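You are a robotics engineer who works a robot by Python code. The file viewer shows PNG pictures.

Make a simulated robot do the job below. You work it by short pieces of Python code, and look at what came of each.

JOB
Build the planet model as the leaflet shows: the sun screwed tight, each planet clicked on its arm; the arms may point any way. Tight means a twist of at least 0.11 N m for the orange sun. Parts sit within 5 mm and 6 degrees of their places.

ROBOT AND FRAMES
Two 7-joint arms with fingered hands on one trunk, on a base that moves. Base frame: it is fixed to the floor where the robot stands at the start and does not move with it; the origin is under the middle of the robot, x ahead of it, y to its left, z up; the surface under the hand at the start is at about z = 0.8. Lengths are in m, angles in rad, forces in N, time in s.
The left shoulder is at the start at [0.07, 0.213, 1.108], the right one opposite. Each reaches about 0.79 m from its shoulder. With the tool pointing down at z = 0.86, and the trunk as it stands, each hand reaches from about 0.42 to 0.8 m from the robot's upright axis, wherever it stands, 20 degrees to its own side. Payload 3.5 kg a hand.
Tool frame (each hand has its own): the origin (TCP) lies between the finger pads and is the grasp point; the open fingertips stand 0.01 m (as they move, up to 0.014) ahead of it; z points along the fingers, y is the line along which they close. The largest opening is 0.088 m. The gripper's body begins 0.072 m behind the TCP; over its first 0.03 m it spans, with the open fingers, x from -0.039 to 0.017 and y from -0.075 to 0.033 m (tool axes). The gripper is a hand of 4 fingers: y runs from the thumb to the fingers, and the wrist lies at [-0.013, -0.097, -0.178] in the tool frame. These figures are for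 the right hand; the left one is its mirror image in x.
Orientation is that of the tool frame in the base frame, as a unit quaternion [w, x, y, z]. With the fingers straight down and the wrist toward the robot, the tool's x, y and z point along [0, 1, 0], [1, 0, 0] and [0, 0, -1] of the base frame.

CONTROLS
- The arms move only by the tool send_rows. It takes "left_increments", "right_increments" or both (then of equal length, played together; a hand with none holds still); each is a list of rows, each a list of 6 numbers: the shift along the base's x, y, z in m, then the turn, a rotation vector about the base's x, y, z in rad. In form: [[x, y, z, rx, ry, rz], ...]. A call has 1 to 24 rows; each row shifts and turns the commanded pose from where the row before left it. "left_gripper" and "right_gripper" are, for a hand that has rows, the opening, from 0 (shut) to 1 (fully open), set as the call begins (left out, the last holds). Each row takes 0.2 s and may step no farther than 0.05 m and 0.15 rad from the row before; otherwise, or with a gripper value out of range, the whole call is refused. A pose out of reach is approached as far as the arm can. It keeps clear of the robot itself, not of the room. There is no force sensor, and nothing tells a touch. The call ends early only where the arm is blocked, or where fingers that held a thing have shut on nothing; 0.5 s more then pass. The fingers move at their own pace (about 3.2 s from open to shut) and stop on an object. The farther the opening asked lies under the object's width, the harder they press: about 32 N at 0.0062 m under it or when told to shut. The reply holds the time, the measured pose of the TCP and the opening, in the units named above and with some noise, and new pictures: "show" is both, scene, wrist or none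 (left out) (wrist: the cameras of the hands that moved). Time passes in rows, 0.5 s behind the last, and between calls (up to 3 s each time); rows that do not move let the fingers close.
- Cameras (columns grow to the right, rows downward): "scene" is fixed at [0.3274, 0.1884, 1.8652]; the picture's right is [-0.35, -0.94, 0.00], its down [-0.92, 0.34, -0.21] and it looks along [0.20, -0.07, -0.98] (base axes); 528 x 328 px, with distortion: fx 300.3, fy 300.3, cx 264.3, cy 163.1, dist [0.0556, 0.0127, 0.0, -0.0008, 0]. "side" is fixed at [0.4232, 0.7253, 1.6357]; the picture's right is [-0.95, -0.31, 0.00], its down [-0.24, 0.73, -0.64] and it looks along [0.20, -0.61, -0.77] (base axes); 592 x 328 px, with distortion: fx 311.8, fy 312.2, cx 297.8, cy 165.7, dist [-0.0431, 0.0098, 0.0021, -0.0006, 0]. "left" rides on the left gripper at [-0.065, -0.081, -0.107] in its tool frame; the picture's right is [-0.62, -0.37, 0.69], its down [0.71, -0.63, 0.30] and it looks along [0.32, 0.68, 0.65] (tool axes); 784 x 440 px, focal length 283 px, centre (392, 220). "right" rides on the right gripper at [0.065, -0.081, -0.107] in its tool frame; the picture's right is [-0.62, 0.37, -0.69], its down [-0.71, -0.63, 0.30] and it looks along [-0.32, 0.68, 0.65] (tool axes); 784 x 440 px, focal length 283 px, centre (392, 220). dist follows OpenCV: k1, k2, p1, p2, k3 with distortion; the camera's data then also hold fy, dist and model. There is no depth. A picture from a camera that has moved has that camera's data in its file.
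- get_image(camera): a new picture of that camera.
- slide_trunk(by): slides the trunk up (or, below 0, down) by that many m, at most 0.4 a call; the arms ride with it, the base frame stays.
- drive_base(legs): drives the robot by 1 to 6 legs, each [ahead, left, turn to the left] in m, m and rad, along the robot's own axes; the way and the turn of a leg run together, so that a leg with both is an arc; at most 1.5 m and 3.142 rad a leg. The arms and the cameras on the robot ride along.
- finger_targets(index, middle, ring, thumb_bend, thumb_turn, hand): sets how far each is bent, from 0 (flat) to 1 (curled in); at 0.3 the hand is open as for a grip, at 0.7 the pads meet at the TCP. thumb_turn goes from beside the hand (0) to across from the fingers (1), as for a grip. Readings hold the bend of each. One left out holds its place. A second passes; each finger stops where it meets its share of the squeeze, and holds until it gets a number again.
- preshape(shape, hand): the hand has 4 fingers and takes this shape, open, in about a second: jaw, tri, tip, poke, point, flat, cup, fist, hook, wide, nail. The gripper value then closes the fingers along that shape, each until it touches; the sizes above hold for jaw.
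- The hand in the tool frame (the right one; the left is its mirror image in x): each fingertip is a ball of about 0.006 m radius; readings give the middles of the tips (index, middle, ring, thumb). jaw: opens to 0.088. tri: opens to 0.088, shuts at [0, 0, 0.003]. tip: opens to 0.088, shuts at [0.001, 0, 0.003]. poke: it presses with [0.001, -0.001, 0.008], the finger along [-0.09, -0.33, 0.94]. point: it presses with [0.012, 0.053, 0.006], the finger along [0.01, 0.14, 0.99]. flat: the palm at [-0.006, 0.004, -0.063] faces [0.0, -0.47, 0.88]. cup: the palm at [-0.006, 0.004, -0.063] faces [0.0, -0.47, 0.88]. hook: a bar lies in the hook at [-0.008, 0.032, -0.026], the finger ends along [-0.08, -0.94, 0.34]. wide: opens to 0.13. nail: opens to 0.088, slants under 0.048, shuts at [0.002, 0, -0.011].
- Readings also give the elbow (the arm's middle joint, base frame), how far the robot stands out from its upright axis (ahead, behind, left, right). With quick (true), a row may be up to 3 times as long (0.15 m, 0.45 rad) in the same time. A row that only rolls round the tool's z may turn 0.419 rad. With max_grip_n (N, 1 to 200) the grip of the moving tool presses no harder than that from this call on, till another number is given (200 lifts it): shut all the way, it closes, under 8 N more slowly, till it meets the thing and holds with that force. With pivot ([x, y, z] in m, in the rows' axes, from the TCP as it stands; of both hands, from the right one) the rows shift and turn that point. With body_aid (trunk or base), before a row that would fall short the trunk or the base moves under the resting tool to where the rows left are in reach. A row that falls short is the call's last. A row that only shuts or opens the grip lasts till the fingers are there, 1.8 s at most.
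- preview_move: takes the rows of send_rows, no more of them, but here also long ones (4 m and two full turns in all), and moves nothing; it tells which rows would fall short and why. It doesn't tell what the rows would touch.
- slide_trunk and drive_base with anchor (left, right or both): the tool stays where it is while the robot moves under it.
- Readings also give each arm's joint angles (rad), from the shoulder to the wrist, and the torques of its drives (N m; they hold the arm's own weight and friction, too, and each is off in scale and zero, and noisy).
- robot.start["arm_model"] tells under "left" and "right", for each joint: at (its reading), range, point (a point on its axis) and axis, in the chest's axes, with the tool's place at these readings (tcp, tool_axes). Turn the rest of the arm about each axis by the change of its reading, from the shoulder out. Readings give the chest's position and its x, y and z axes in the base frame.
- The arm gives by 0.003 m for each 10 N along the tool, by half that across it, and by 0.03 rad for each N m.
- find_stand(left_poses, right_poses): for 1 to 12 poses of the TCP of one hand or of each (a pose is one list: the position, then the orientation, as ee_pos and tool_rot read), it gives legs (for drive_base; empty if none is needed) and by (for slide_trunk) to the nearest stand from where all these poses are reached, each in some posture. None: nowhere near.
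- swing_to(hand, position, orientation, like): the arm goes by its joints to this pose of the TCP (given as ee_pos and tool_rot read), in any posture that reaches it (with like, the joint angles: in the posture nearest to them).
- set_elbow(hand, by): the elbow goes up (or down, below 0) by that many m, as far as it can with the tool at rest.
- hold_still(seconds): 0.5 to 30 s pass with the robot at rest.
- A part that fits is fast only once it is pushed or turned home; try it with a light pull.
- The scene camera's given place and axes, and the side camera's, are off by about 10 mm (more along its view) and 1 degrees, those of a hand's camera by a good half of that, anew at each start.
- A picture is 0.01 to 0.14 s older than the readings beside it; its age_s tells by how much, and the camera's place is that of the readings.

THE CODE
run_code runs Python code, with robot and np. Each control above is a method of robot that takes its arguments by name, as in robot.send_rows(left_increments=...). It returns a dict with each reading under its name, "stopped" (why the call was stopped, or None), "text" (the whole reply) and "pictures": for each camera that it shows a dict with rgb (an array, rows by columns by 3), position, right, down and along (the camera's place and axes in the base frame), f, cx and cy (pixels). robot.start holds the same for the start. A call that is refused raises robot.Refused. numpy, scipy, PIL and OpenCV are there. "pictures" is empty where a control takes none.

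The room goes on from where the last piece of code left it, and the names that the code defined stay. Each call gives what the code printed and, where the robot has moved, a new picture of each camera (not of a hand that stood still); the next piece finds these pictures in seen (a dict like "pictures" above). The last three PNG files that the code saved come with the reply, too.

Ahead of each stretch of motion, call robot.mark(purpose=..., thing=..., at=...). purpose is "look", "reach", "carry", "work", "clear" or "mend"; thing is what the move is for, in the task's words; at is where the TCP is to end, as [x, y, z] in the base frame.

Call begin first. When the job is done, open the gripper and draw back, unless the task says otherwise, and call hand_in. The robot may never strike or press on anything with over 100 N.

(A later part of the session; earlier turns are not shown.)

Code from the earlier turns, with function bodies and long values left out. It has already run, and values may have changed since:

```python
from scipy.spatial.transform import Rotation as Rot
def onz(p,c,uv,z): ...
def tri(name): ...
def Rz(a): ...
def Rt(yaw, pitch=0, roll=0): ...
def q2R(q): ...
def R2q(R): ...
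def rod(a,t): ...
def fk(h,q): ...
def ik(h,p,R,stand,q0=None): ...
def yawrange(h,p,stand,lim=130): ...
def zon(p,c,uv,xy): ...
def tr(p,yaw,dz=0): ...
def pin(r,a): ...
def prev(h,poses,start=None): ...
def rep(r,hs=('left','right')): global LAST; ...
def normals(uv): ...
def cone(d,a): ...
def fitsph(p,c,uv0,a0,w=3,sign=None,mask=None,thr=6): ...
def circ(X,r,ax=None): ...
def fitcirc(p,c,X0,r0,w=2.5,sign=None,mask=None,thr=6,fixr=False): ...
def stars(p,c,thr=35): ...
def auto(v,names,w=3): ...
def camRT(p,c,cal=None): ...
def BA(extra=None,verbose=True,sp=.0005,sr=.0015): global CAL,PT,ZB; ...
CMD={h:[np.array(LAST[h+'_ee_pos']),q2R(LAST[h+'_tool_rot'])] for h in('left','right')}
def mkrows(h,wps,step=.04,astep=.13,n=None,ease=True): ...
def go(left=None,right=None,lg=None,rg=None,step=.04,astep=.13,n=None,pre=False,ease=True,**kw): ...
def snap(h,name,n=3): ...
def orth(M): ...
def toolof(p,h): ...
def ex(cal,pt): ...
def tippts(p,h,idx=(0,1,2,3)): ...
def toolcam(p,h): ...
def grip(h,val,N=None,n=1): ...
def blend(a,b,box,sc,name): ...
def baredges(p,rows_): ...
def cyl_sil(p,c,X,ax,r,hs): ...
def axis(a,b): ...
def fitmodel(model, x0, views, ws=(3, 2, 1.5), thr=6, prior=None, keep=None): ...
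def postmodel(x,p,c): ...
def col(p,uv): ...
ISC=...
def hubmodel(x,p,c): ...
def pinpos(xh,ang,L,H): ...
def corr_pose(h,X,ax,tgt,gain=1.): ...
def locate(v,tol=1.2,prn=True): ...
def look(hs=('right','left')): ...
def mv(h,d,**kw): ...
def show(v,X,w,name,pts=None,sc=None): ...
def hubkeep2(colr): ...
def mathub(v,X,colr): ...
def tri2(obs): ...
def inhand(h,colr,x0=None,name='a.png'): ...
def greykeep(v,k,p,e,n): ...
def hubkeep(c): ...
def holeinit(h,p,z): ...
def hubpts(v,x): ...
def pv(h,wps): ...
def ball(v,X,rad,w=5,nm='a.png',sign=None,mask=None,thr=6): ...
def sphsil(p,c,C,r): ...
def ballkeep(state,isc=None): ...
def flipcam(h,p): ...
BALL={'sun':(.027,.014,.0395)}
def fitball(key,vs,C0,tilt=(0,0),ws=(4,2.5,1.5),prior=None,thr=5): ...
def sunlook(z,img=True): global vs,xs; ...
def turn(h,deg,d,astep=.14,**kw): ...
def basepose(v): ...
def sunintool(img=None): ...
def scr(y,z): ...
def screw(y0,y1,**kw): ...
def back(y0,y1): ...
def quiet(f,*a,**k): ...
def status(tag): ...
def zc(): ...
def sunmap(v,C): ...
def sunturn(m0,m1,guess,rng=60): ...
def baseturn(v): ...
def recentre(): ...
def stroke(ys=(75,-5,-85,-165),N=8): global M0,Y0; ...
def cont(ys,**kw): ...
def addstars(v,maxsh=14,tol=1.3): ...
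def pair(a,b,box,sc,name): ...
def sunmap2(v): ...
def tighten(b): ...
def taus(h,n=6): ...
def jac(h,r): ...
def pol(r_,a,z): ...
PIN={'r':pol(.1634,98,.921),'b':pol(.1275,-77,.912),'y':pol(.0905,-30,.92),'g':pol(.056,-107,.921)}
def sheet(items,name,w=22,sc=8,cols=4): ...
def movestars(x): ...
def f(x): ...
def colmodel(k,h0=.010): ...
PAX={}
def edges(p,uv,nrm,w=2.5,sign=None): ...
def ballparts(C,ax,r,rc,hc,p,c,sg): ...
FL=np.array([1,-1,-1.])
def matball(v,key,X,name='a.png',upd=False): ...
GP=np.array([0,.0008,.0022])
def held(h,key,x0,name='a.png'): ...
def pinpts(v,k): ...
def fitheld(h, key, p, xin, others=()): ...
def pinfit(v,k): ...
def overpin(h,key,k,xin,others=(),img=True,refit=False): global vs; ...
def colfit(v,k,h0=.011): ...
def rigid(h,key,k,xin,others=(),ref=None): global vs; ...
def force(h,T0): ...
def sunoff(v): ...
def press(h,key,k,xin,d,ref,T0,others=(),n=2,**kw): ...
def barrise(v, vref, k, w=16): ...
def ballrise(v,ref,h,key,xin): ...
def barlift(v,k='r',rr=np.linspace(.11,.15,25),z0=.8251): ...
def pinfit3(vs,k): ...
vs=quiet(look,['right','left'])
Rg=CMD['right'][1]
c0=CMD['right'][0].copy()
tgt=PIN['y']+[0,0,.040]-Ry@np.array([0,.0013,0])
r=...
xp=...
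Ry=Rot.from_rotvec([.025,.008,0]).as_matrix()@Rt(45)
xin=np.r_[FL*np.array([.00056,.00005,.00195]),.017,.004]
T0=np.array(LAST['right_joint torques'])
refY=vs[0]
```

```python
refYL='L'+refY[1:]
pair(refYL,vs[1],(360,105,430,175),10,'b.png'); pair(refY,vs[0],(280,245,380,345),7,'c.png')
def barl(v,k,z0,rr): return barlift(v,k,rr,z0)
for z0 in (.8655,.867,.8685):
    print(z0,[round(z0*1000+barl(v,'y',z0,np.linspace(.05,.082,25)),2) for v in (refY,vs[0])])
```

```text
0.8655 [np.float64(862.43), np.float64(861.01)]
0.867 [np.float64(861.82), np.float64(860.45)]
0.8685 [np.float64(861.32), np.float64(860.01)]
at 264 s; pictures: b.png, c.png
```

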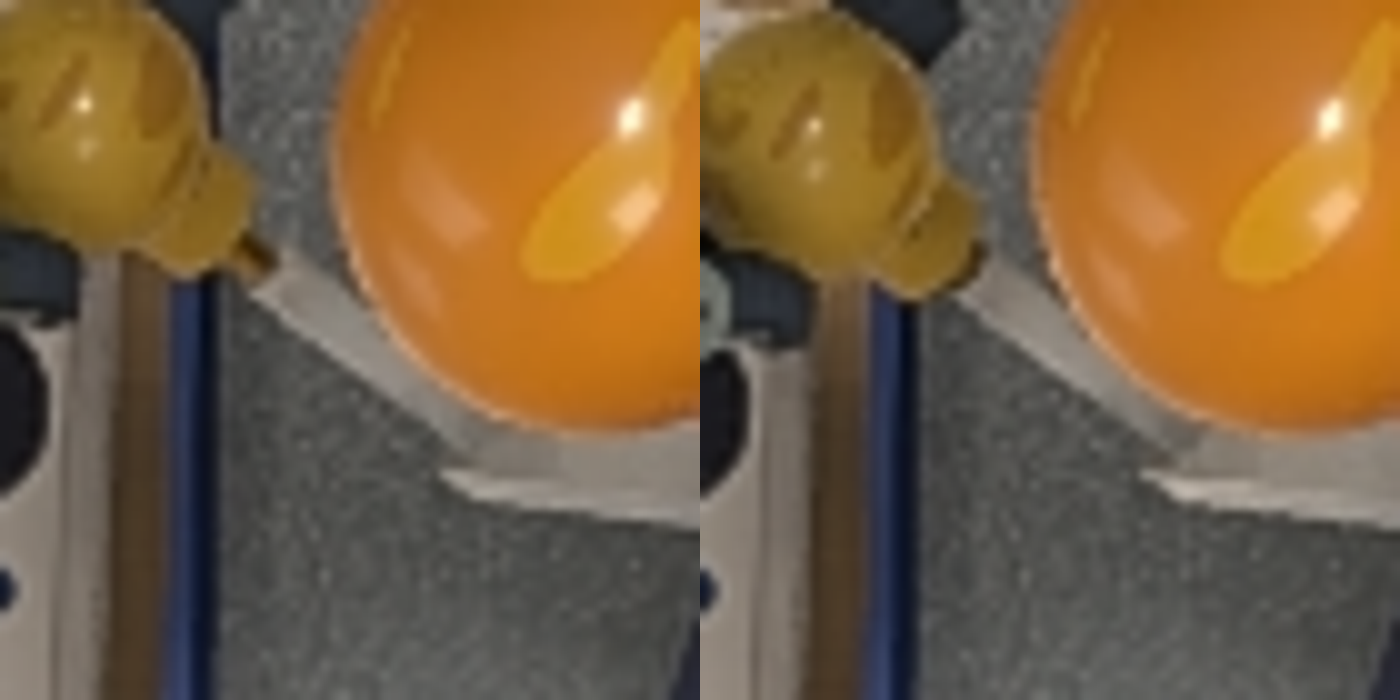

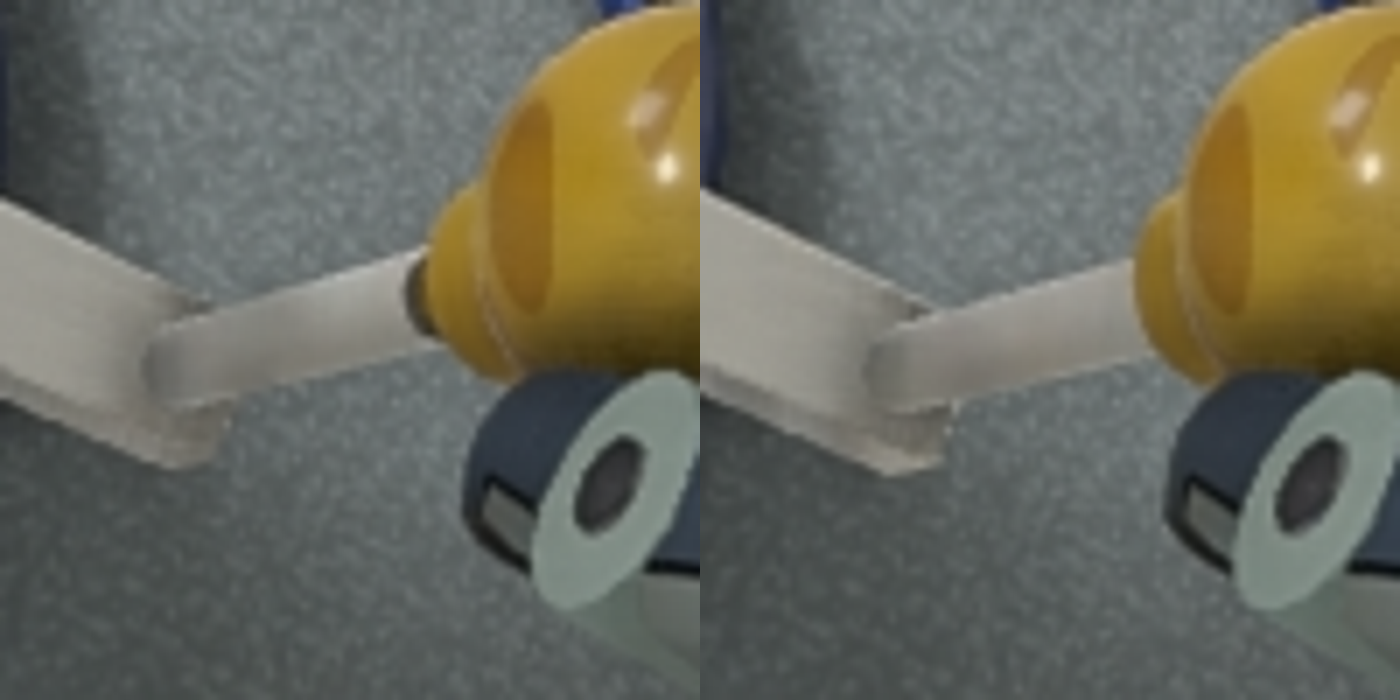

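```python
Bm=press('right','ypl','y',xin,[-.0002,-.0001,-.0045],refY,T0,['left'],3,max_grip_n=11); print(ballrise(vs[0],refY,'right','ypl',xin))
pair(refYL,vs[1],(360,105,430,175),10,'b.png'); pair(refY,vs[0],(280,245,380,345),7,'c.png')
```

```text
>>> stars [17, 33] bottom - pin top (mm) [-0.61  0.21 -6.65] tilt [-0.0035  0.0092] column shift [-3.42 -0.84] tau [14.77, 1.05, 4.5, -3.21, -0.69, 0.05, 0.1]
     F [-0.7  0.4 -0.9] err [ 0.1 -1.7  0.6] sun [array([0.4, 0.3, 0.2]), array([0.2, 0.1, 0. ])] open 0.0226
(np.float64(0.64), array([ 0.6, -1.3]))
at 265 s; pictures: scene, right, side, a.png, b.png, c.png
```

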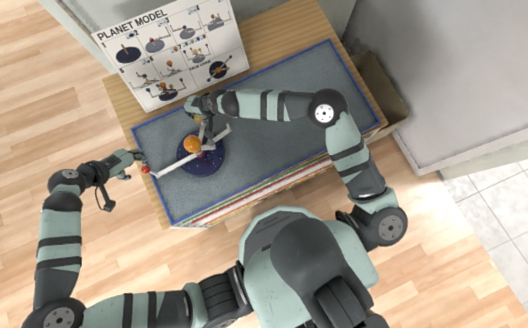

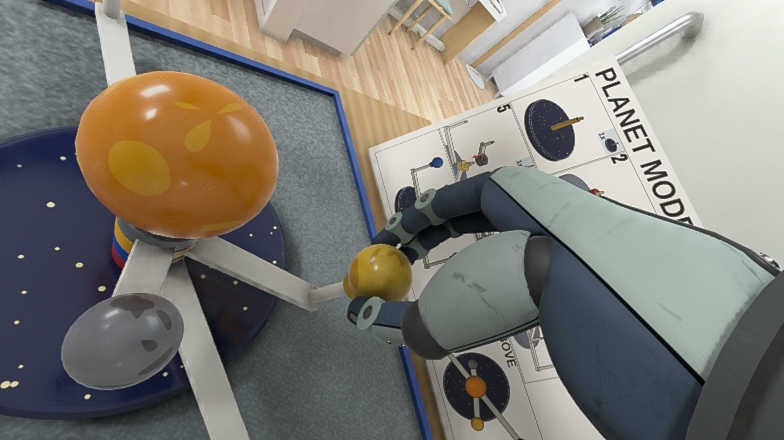

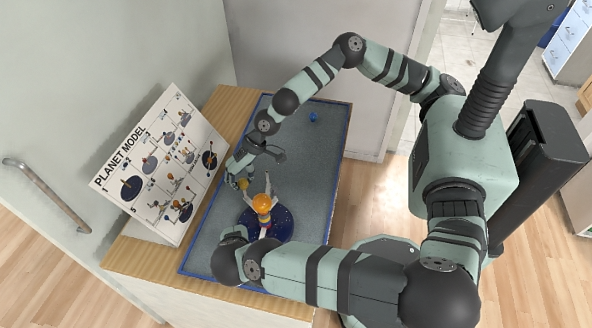

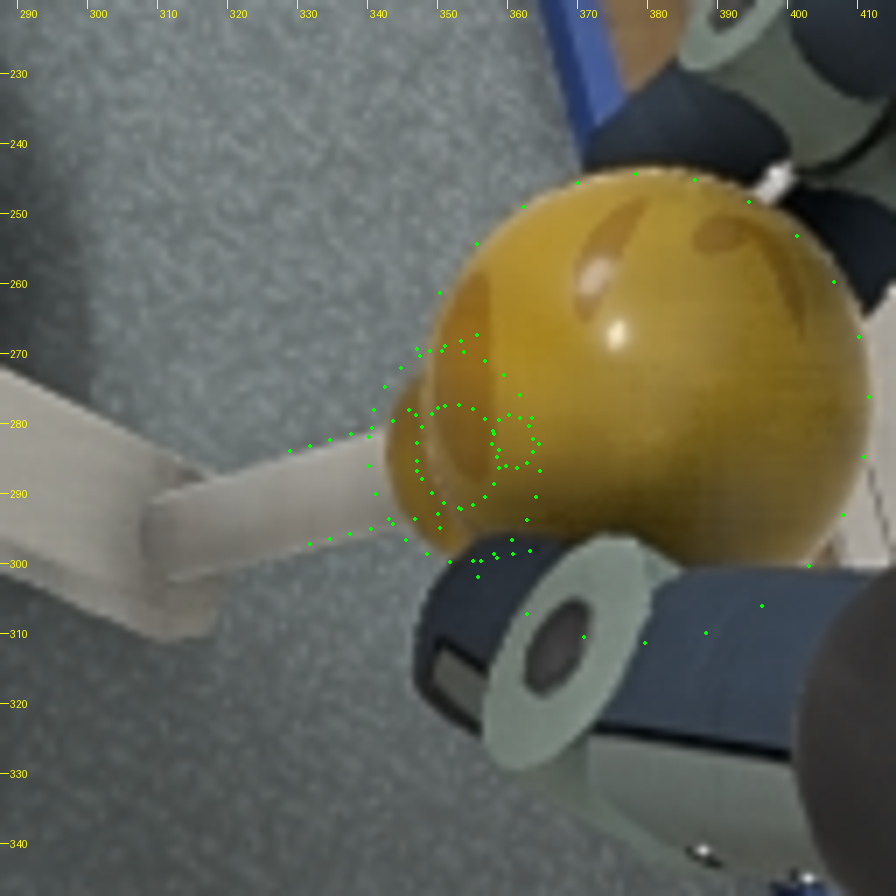

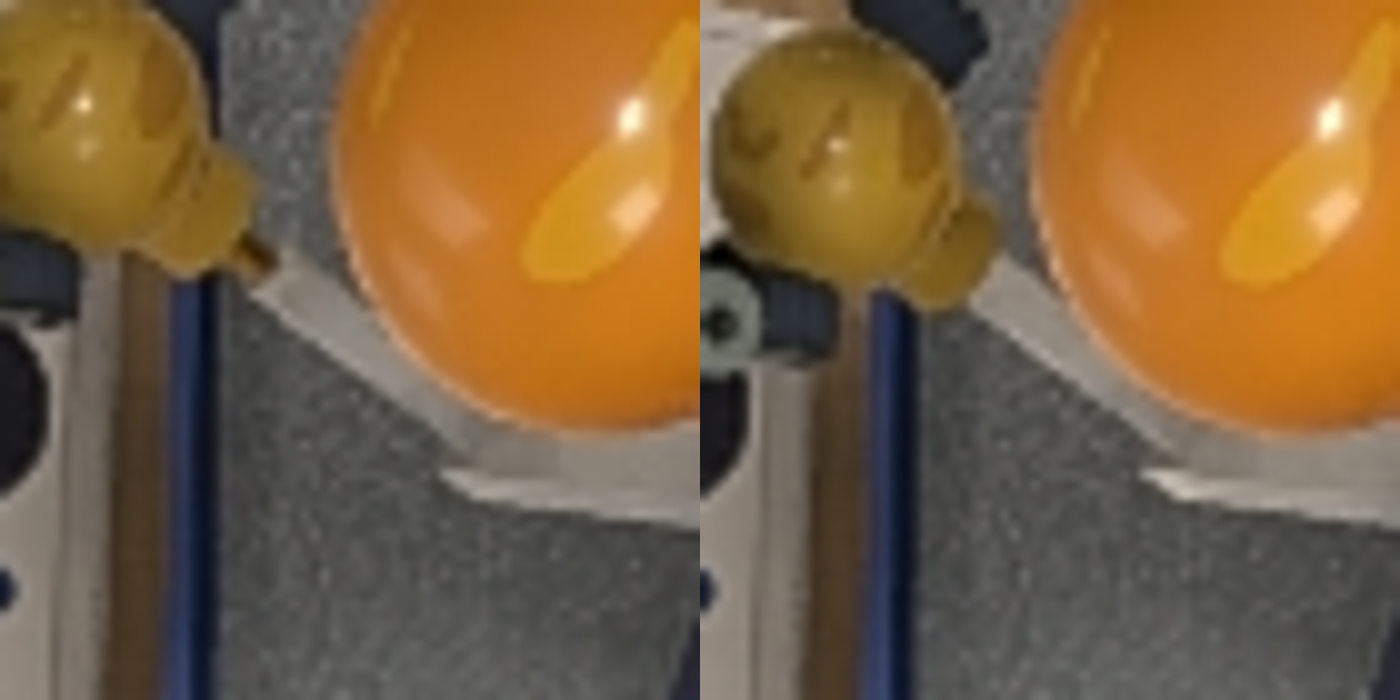

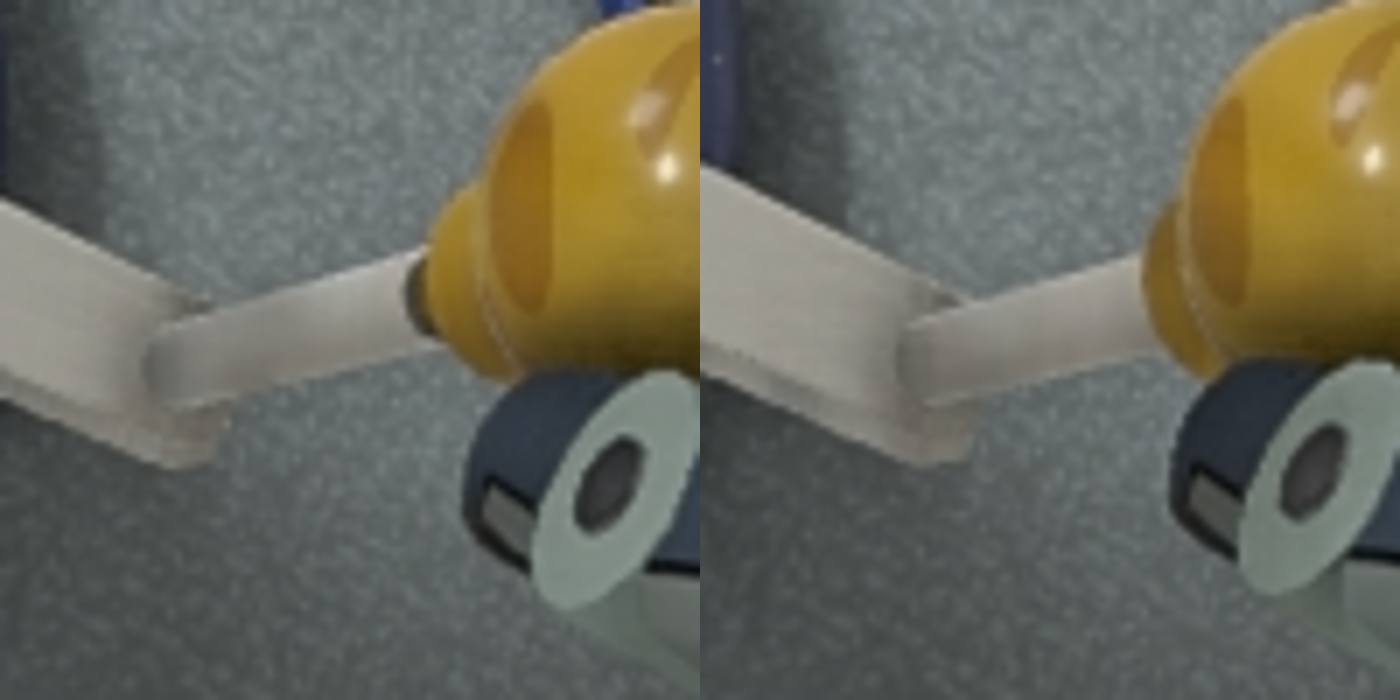

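```python
vN=list(vs)
x,Bm,ax=overpin('right','ypl','y',np.r_[FL*np.array([.0009,.0003,.0014]),.05,0],['left']); print(ax,PAX['y'])
```

```text
stars [17, 33] [-0.0008 -0.0008  0.0001  0.0007 -0.0001 -0.0002]
fit n 195 med 0.27 x [ 0.7363  0.2763  0.9354 -0.0572  0.0317 -0.0003 -0.0003] sd [0.0001 0.0001 0.0001 0.0053 0.0061 0.     0.0001]
in tool [0.8423 0.5643 1.3731] tilt [ 0.0862 -0.0063]
>>> bottom - pin top (mm) [ 0.6946 -0.3094 -6.0113] tilt [-0.0541  0.0566] tau [14.77, 1.05, 4.5, -3.21, -0.69, 0.05, 0.1]
[-0.0571  0.0316  0.9979] [-0.003  -0.025   0.9997]
at 265 s; pictures: a.png, b.png
```

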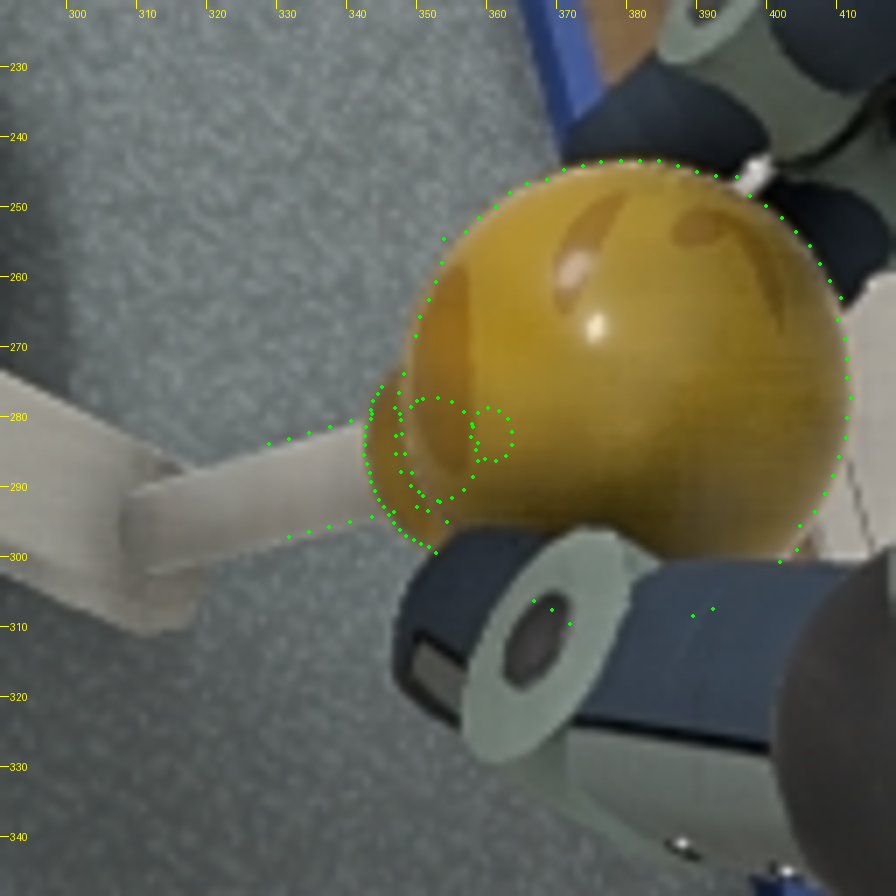

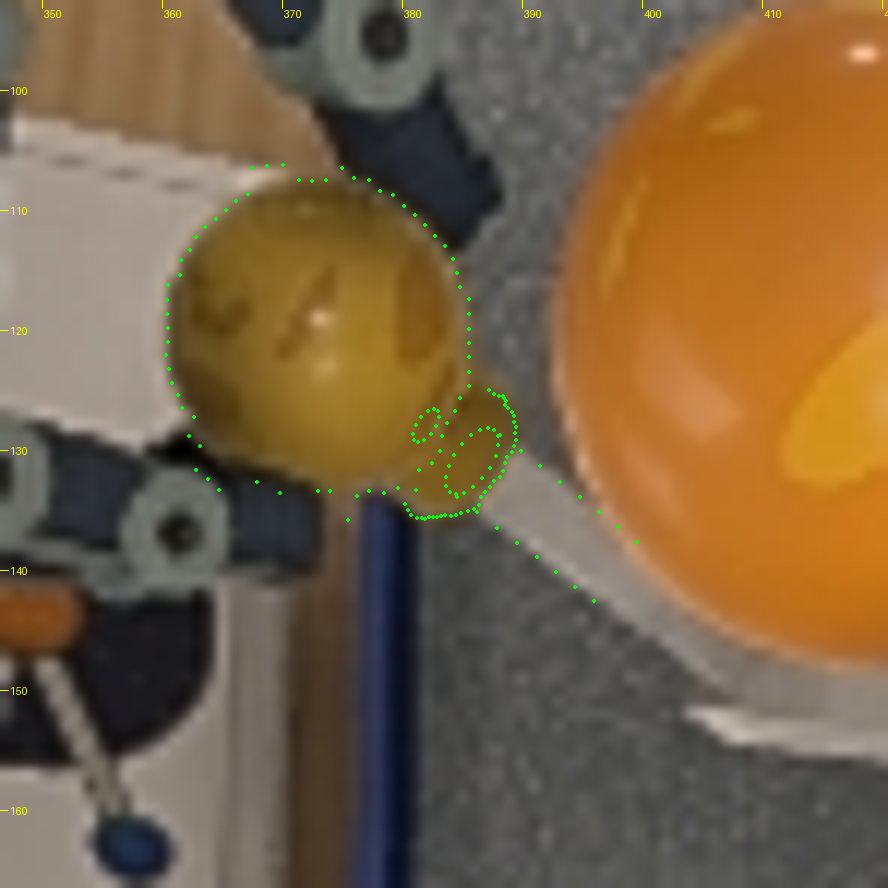

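```python
neutralY=CMD['right'][0]+[.0013,-.0012,0]
quiet(go,right=[(neutralY+[0,0,-.0007],Ry),(neutralY+[0,0,-.003],Ry)],n=3,ease=False)
xin2=np.r_[FL*np.array([.0009,.0003,.0012]),.03,0]
x,Bm,ax=overpin('right','ypl','y',xin2,['left']); print('F',force('right',T0),[sunoff(v) for v in vs]); pair(vN[1],vs[1],(360,105,430,175),10,'c.png')
```

```text
stars [16, 31] [-0.0003  0.0004  0.0019  0.0023 -0.0002 -0.0019]
fit n 206 med 0.23 x [ 0.7379  0.2747  0.9335  0.0029 -0.0193 -0.0002 -0.0004] sd [0.0001 0.0001 0.0001 0.0056 0.0054 0.     0.0001]
in tool [0.4798 0.7355 1.1981] tilt [0.0094 0.0029]
>>> bottom - pin top (mm) [ 1.0159 -0.7564 -7.8735] tilt [0.0059 0.0057] tau [13.31, 0.65, 3.73, -2.66, -0.43, -0.12, 0.09]
F [-0.6  0.6 -3.8] [array([0.4, 0.1, 0.1]), array([0.2, 0.1, 0.1])]
at 266 s; pictures: scene, side, a.png, b.png, c.png
```

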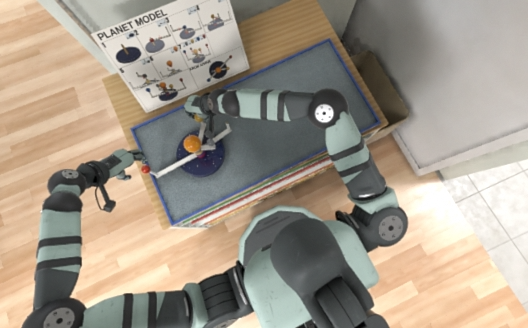

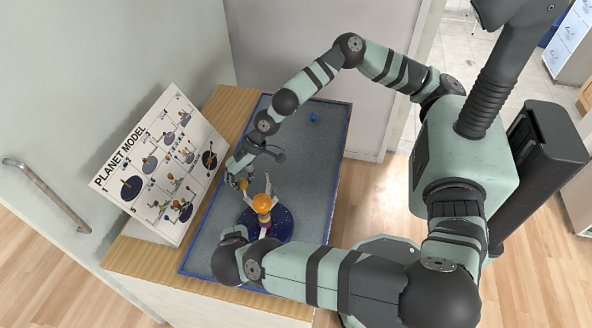

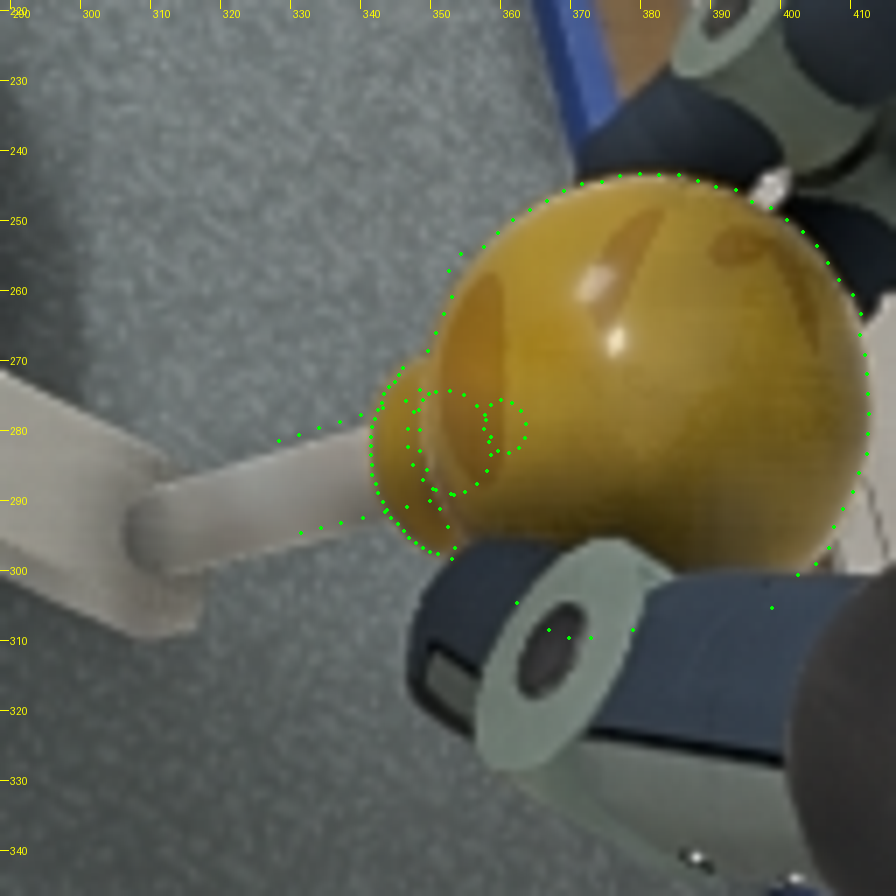

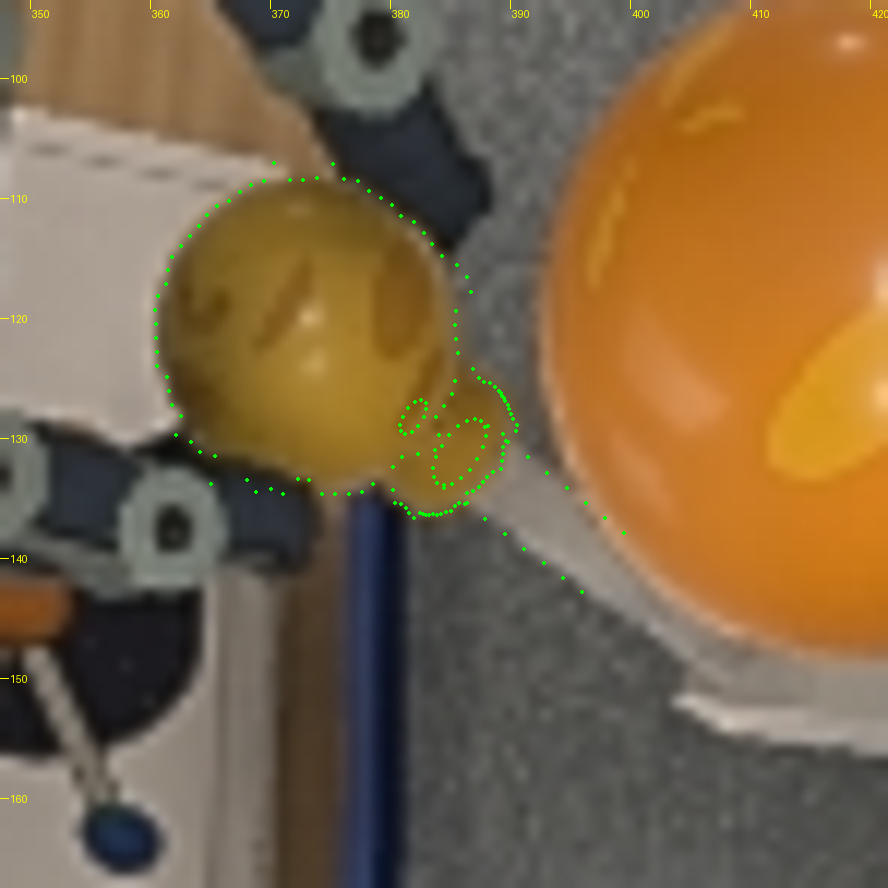

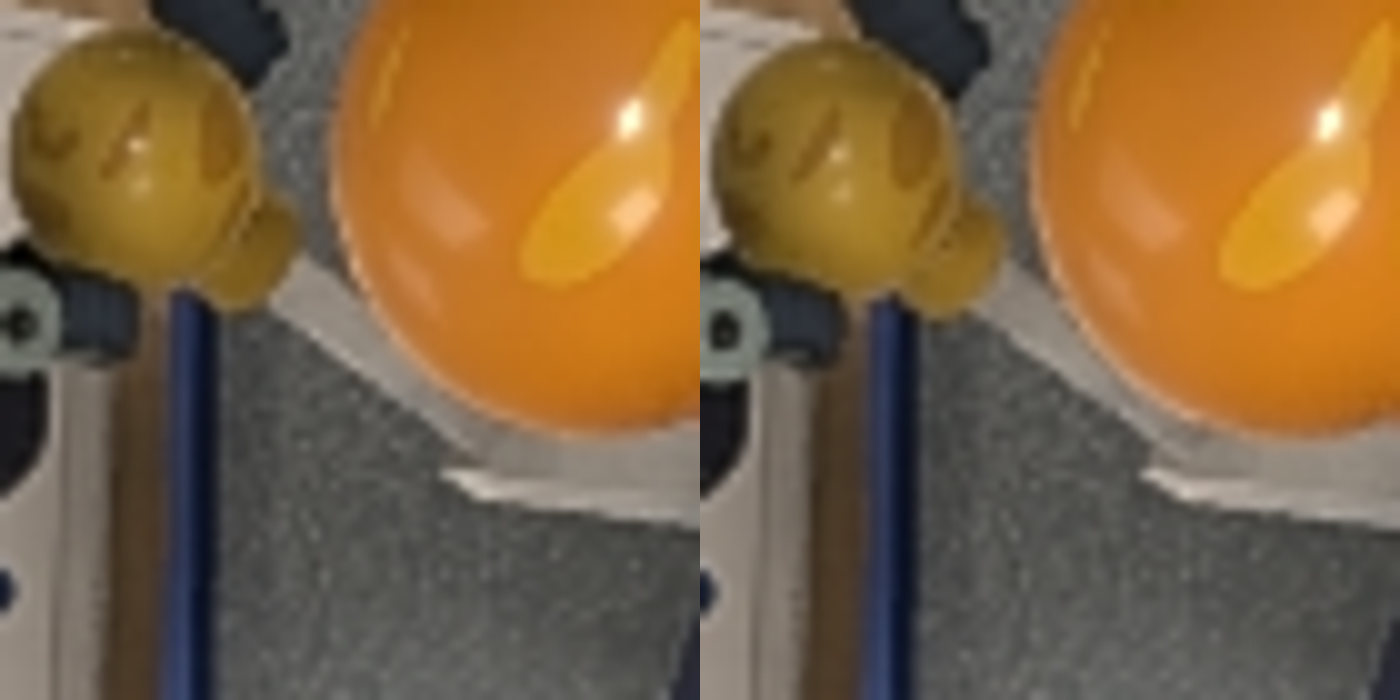

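```python
quiet(mv,'right',[0,0,-.003],n=2,ease=False)
x,Bm,ax=overpin('right','ypl','y',np.r_[FL*np.array([.0005,.0007,.0008]),.01,0],['left']); F=force('right',T0); print('F',F,[sunoff(v) for v in vs]); vP=list(vs)
if F[2]<-5.5:
    quiet(go,right=[(neutralY+[-.0003,.0003,-.001],Ry),(neutralY+[-.002,.0015,.0035],Ry)],n=4,ease=False)
    x,Bm,ax=overpin('right','ypl','y',np.r_[FL*np.array([.0005,.0007,.002]),.03,0],['left']); print('F',force('right',T0),[sunoff(v) for v in vs])
    pair(vP[1],vs[1],(355,100,425,170),10,'b.png'); pair(vP[0],vs[0],(280,245,380,345),7,'c.png')
    print([round(barl(v,'y',.867,np.linspace(.05,.082,25)),2) for v in (refY,vP[0],vs[0])])
```

```text
stars [16, 30] [-0.0005 -0.0002  0.0014  0.0011 -0.0001 -0.0006]
fit n 208 med 0.23 x [ 0.7385  0.2748  0.9328  0.0174 -0.0175 -0.0002 -0.0003] sd [0.0001 0.0001 0.0001 0.0055 0.0049 0.     0.0001]
in tool [0.3204 0.9815 0.8973] tilt [-0.      0.0164]
>>> bottom - pin top (mm) [ 1.2858 -0.7086 -8.5791] tilt [0.0204 0.0075] tau [11.12, 0.66, 2.71, -2.04, -0.13, -0.3, -0.01]
F [-0.2  0.9 -7.5] [array([0.5, 0.2, 0.2]), array([0.3, 0.2, 0. ])]
stars [17, 32] [-0.      0.      0.0013  0.0002  0.0002 -0.0002]
fit n 199 med 0.23 x [ 0.7357  0.2763  0.9371 -0.0194  0.017  -0.0002 -0.0003] sd [0.0001 0.0001 0.0001 0.0056 0.007  0.0001 0.0001]
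in tool [0.5811 0.9391 2.0106] tilt [0.0524 0.0106]
>>> bottom - pin top (mm) [-0.7082  0.0697 -4.2824] tilt [-0.0164  0.042 ] tau [15.61, 1.47, 4.78, -3.07, -0.73, 0.17, 0.15]
F [-0.8  0.   0.3] [array([0.5, 0.1, 0.1]), array([ 0.1,  0.1, -0. ])]
[np.float64(-5.18), np.float64(-9.91), np.float64(-8.75)]
at 268 s; pictures: scene, right, side, a.png, b.png, c.png
```

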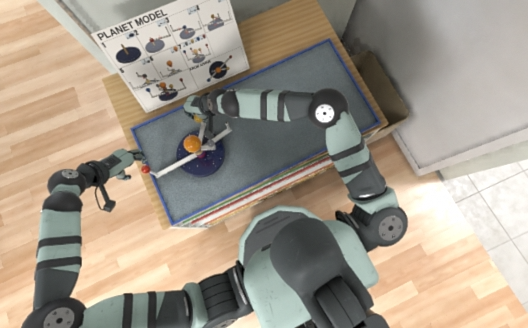

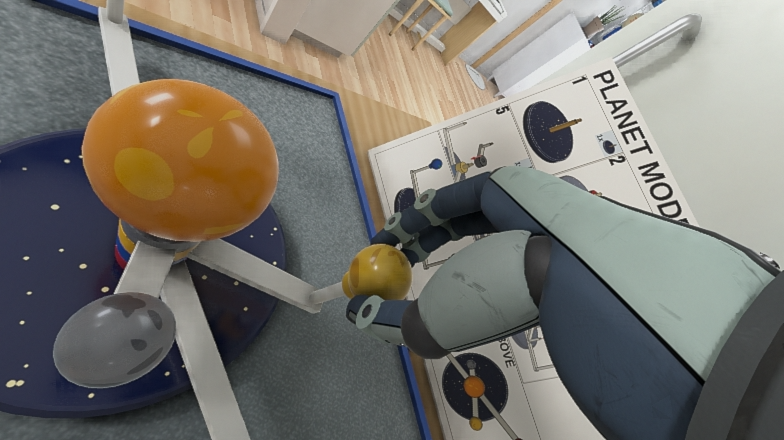

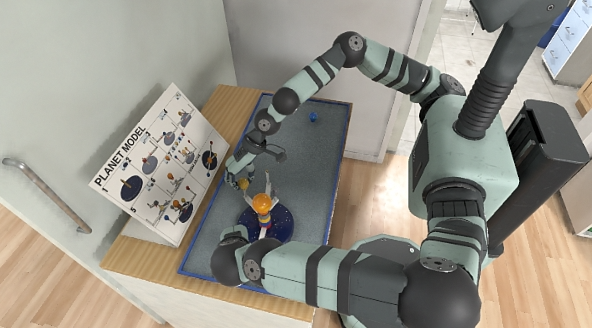

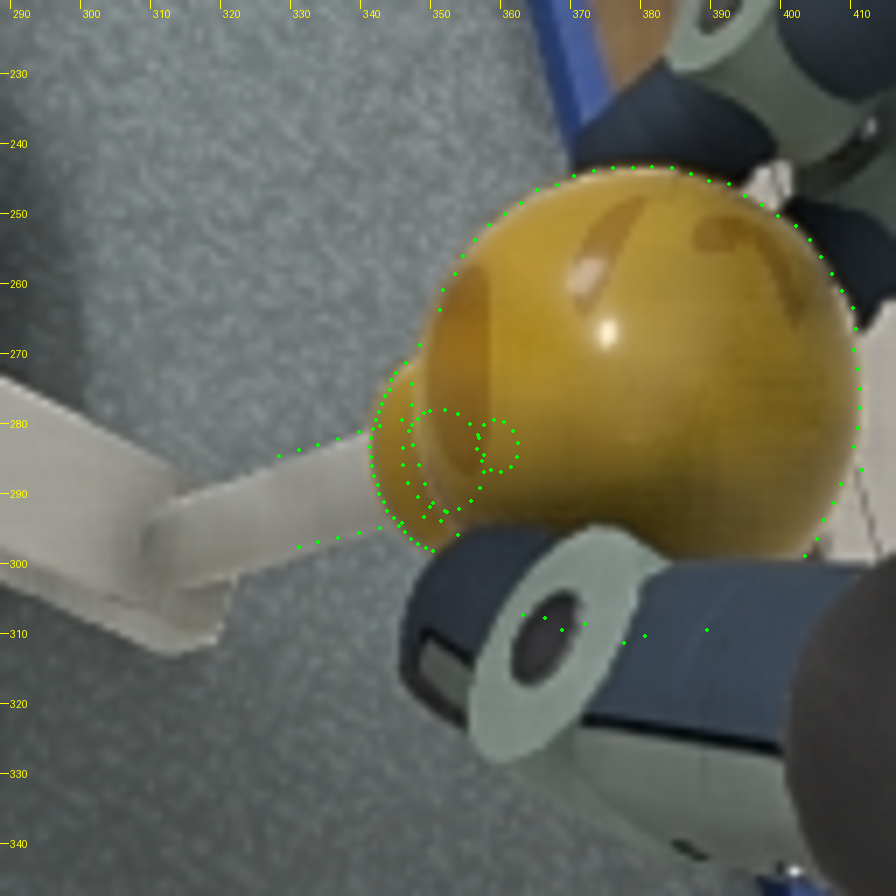

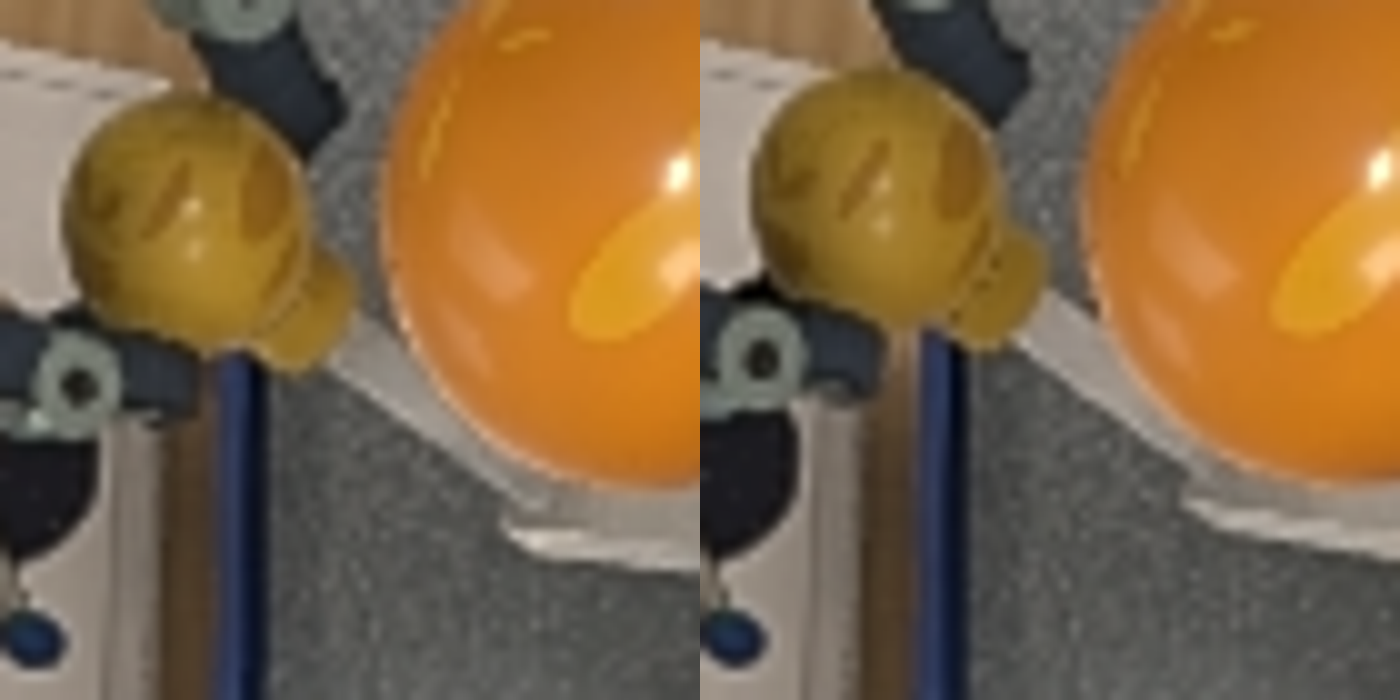

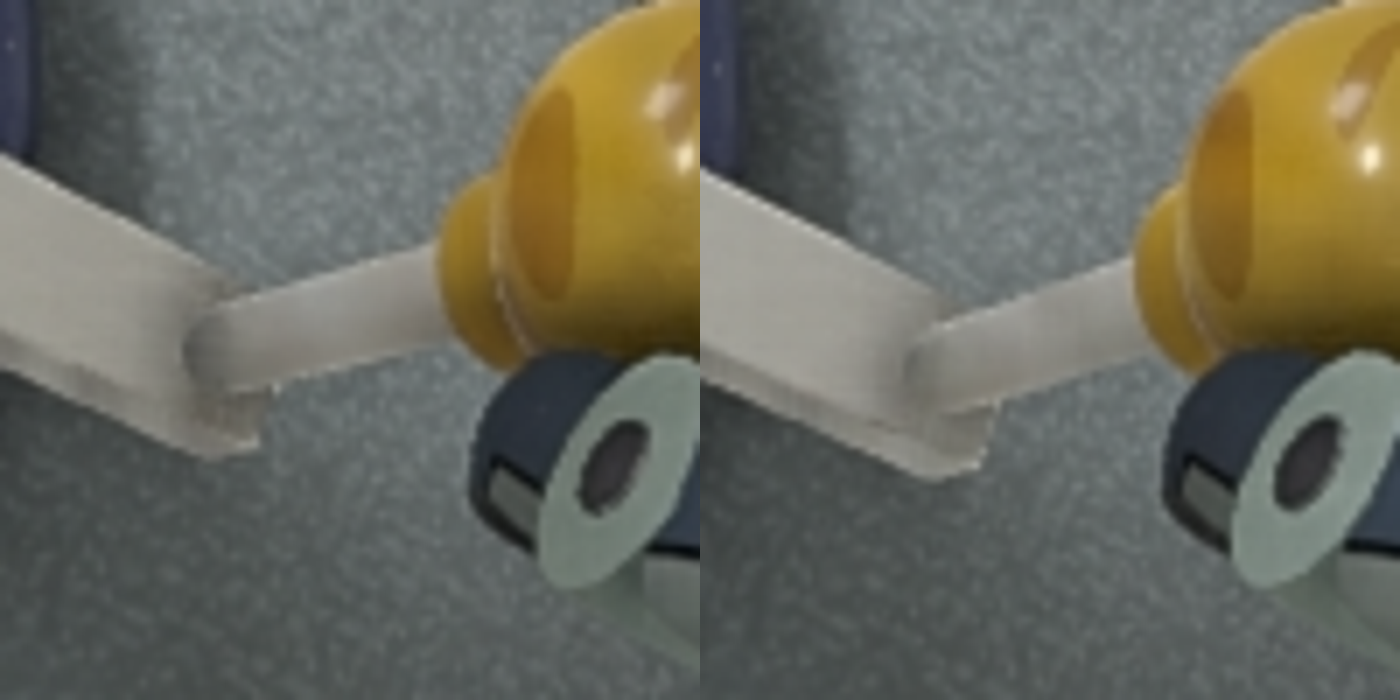

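```python
quiet(go,right=[(neutralY+[-.0005,.0004,0],Ry)],n=2,ease=False)
robot.mark(purpose='clear',thing='yellow planet',at=list(map(float,CMD['right'][0]+[0,0,.05])))
grip('right',.054/.088)
vY=quiet(look,['right','left'])
x,E=fitball('ypl',vY,PIN['y']+[0,0,.015]); print('yellow seat',(x[:3]-BALL['ypl'][2]*axis(*x[3:])-PIN['y'])*1000)
show(vY[0],PIN['y'],64,'b.png',pinpts(vY[0],'y'))
c0=CMD['right'][0].copy(); B=np.array(PT['bpl']); B[2]=.8297
if LAST['right_opening']>.05:
    robot.mark(purpose='reach',thing='blue planet',at=list(map(float,B+[0,0,.002])))
    r=go(right=[(c0+[0,0,.032],Ry),(c0+[.003,-.018,.056],Rt(42)),(np.array([.72,.10,.985]),Rt(22)),(B+[.01,.04,.10],Rt(3)),(B+[0,0,.045],Rt(0))],step=.035)
    BALL['bpl']=(.016,.0083,.0222); ISC['bpl']=None
    if r: snap('right','hovB'); d=matball('hovB','bpl',B)
```

```text
t 270.6 stopped None base [0.1617, 0.1412, 0.084] chest [0.1666, 0.1405, 1.1073]
right [0.7369, 0.273, 0.9361] yaw 44.96 z [-0.009   0.0254 -0.9996] open 0.0549 tri [0.46, 0.45, 0.95, 0.45, 0.99]
   tips [[0.0069, 0.0326, 0.0041], [-0.0066, 0.033, 0.0042], [-0.0215, -0.0054, -0.047], [-0.0006, -0.034, 0.0032]]
   q [2.018, 0.024, 1.026, 1.304, 0.609, -0.159, -0.784] tau [16.05, 2.17, 4.36, -3.78, -0.66, 0.31, 0.0] elbow [0.5185, -0.0281, 1.2243]
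fit n 214 med 0.31 x [ 0.7376  0.2745  0.9341 -0.0124 -0.0237] sd [0.0002 0.0001 0.0001 0.0074 0.0056]
  bottom [0.7378 0.2751 0.9116]
yellow seat [ 0.9774 -0.7872 -7.28  ]
rows 18
t 275.4 stopped None base [0.1617, 0.1412, 0.084] chest [0.1652, 0.1398, 1.1087]
right [0.6571, -0.1811, 0.8754] yaw 0.32 z [ 0.  0. -1.] open 0.0554 tri [0.46, 0.45, 0.95, 0.45, 0.99]
   tips [[0.0069, 0.0326, 0.0041], [-0.0066, 0.033, 0.0042], [-0.0215, -0.0054, -0.047], [-0.0006, -0.034, 0.0032]]
   q [2.412, 1.328, 0.625, 2.091, 0.897, 0.344, -0.867] tau [7.36, -7.36, 5.83, -0.92, -0.73, 0.33, 0.07] elbow [0.349, -0.3422, 1.1596]
   err right [-0.334   0.3391  0.7   ] [0.     0.     0.0057]
fit n 116 med 0.67 x [-0.0009  0.0005 -0.0464  0.0168  0.0083  0.0222] sd [0.0001 0.0001 0.     0.0001 0.     0.    ]
fit n 103 med 0.1 x [-0.0011  0.0002 -0.0465  0.0173  0.0127  0.0137] sd [0.     0.0001 0.     0.     0.0006 0.0012]
in tool [-0.0011 -0.0002  0.0465] world [ 0.658  -0.1822  0.8297] tool z 0.8769868483187875 0.8754
at 275 s; pictures: scene, right, side, b.png, a.png
```

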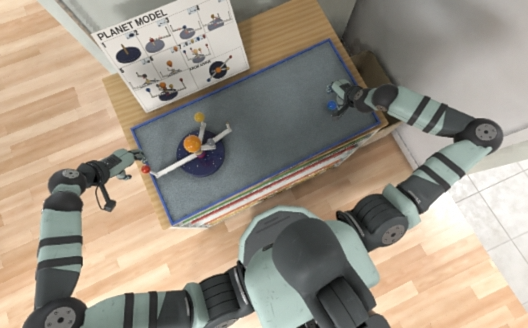

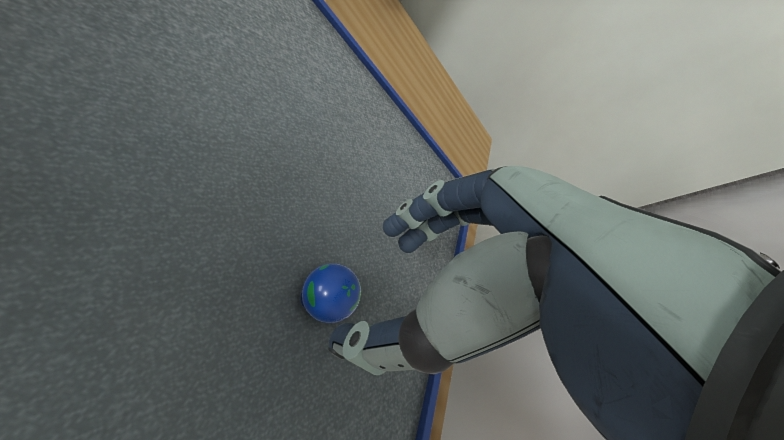

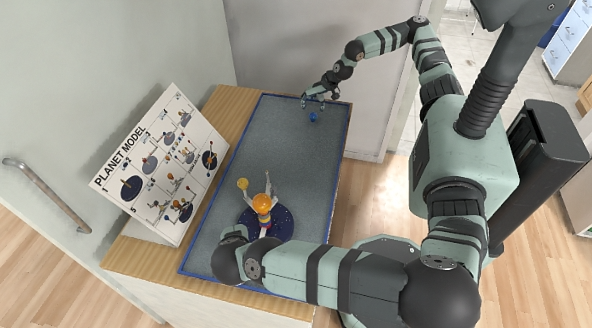

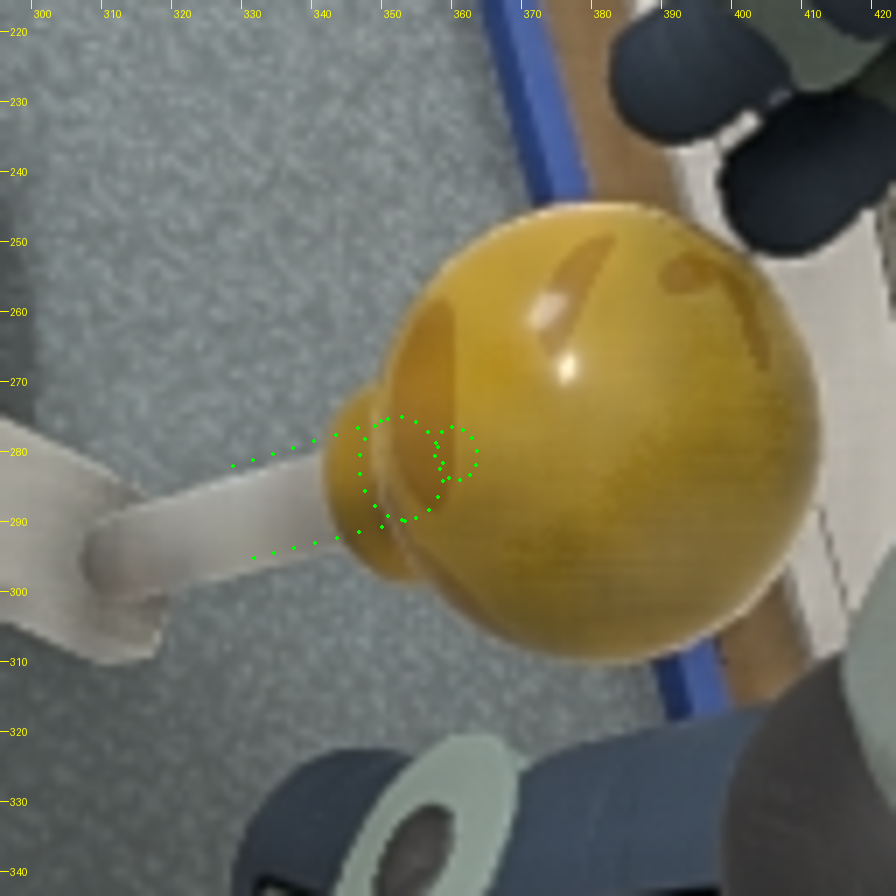

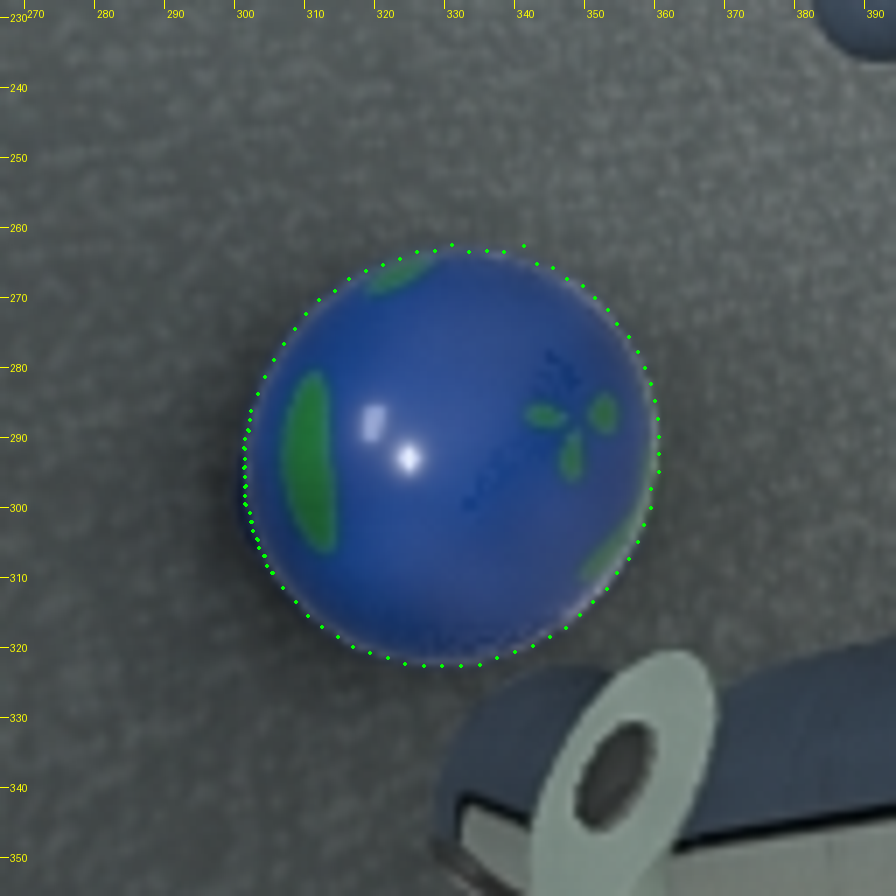

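```python
BALL['bpl']=(.0172,.0083,.0233); B=np.array([.6575,-.1818,.8307])
d=matball('hovB','bpl',B)
c0=CMD['right'][0].copy(); Rg=CMD['right'][1]; dd=d-Rg@GP
go(right=[(c0+dd*[1,1,.4],Rg),(c0+dd,Rg)],step=.012)
snap('right','tmp'); d=matball('tmp','bpl',B); print(LAST['right_fingertips'])
```

```text
fit n 91 med 0.02 x [-0.0007  0.0007 -0.0455  0.0172  0.0083  0.0233] sd [0. 0. 0. 0. 0. 0.]
fit n 85 med 0.1 x [-0.0007  0.0007 -0.0455  0.0172  0.0083  0.0233] sd [0.0001 0.0001 0.     0.     0.0004 0.0004]
in tool [-0.0007 -0.0007  0.0455] world [ 0.6575 -0.1818  0.8307] tool z 0.8769868483187875 0.8754
rows 6
t 276.9 stopped None base [0.1617, 0.1412, 0.084] chest [0.1652, 0.1397, 1.1087]
right [0.6549, -0.1838, 0.8313] yaw 0.32 z [ 0.  0. -1.] open 0.0554 tri [0.46, 0.45, 0.95, 0.45, 0.99]
   tips [[0.0069, 0.0326, 0.0041], [-0.0066, 0.033, 0.0042], [-0.0215, -0.0054, -0.047], [-0.0006, -0.034, 0.0032]]
   q [2.286, 1.318, 0.569, 2.066, 0.719, 0.417, -0.934] tau [8.06, -6.13, 5.44, -0.71, -0.78, 0.3, 0.0] elbow [0.3587, -0.3421, 1.1461]
   err right [-1.0924 -1.7075 -0.1066] [0.     0.     0.0057]
fit n 103 med 0.15 x [ 0.0005 -0.001  -0.0006  0.0172  0.0083  0.0233] sd [0. 0. 0. 0. 0. 0.]
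fit n 110 med 0.12 x [ 0.0005 -0.001  -0.0006  0.0172  0.0081  0.0239] sd [0.0001 0.0001 0.     0.     0.0002 0.0004]
in tool [0.0005 0.001  0.0006] world [ 0.656  -0.1825  0.8307] tool z 0.8313289662935301 0.8313
[[0.0069, 0.0326, 0.0041], [-0.0066, 0.033, 0.0042], [-0.0215, -0.0054, -0.047], [-0.0006, -0.034, 0.0032]]
at 277 s; pictures: scene, right, side, a.png
```

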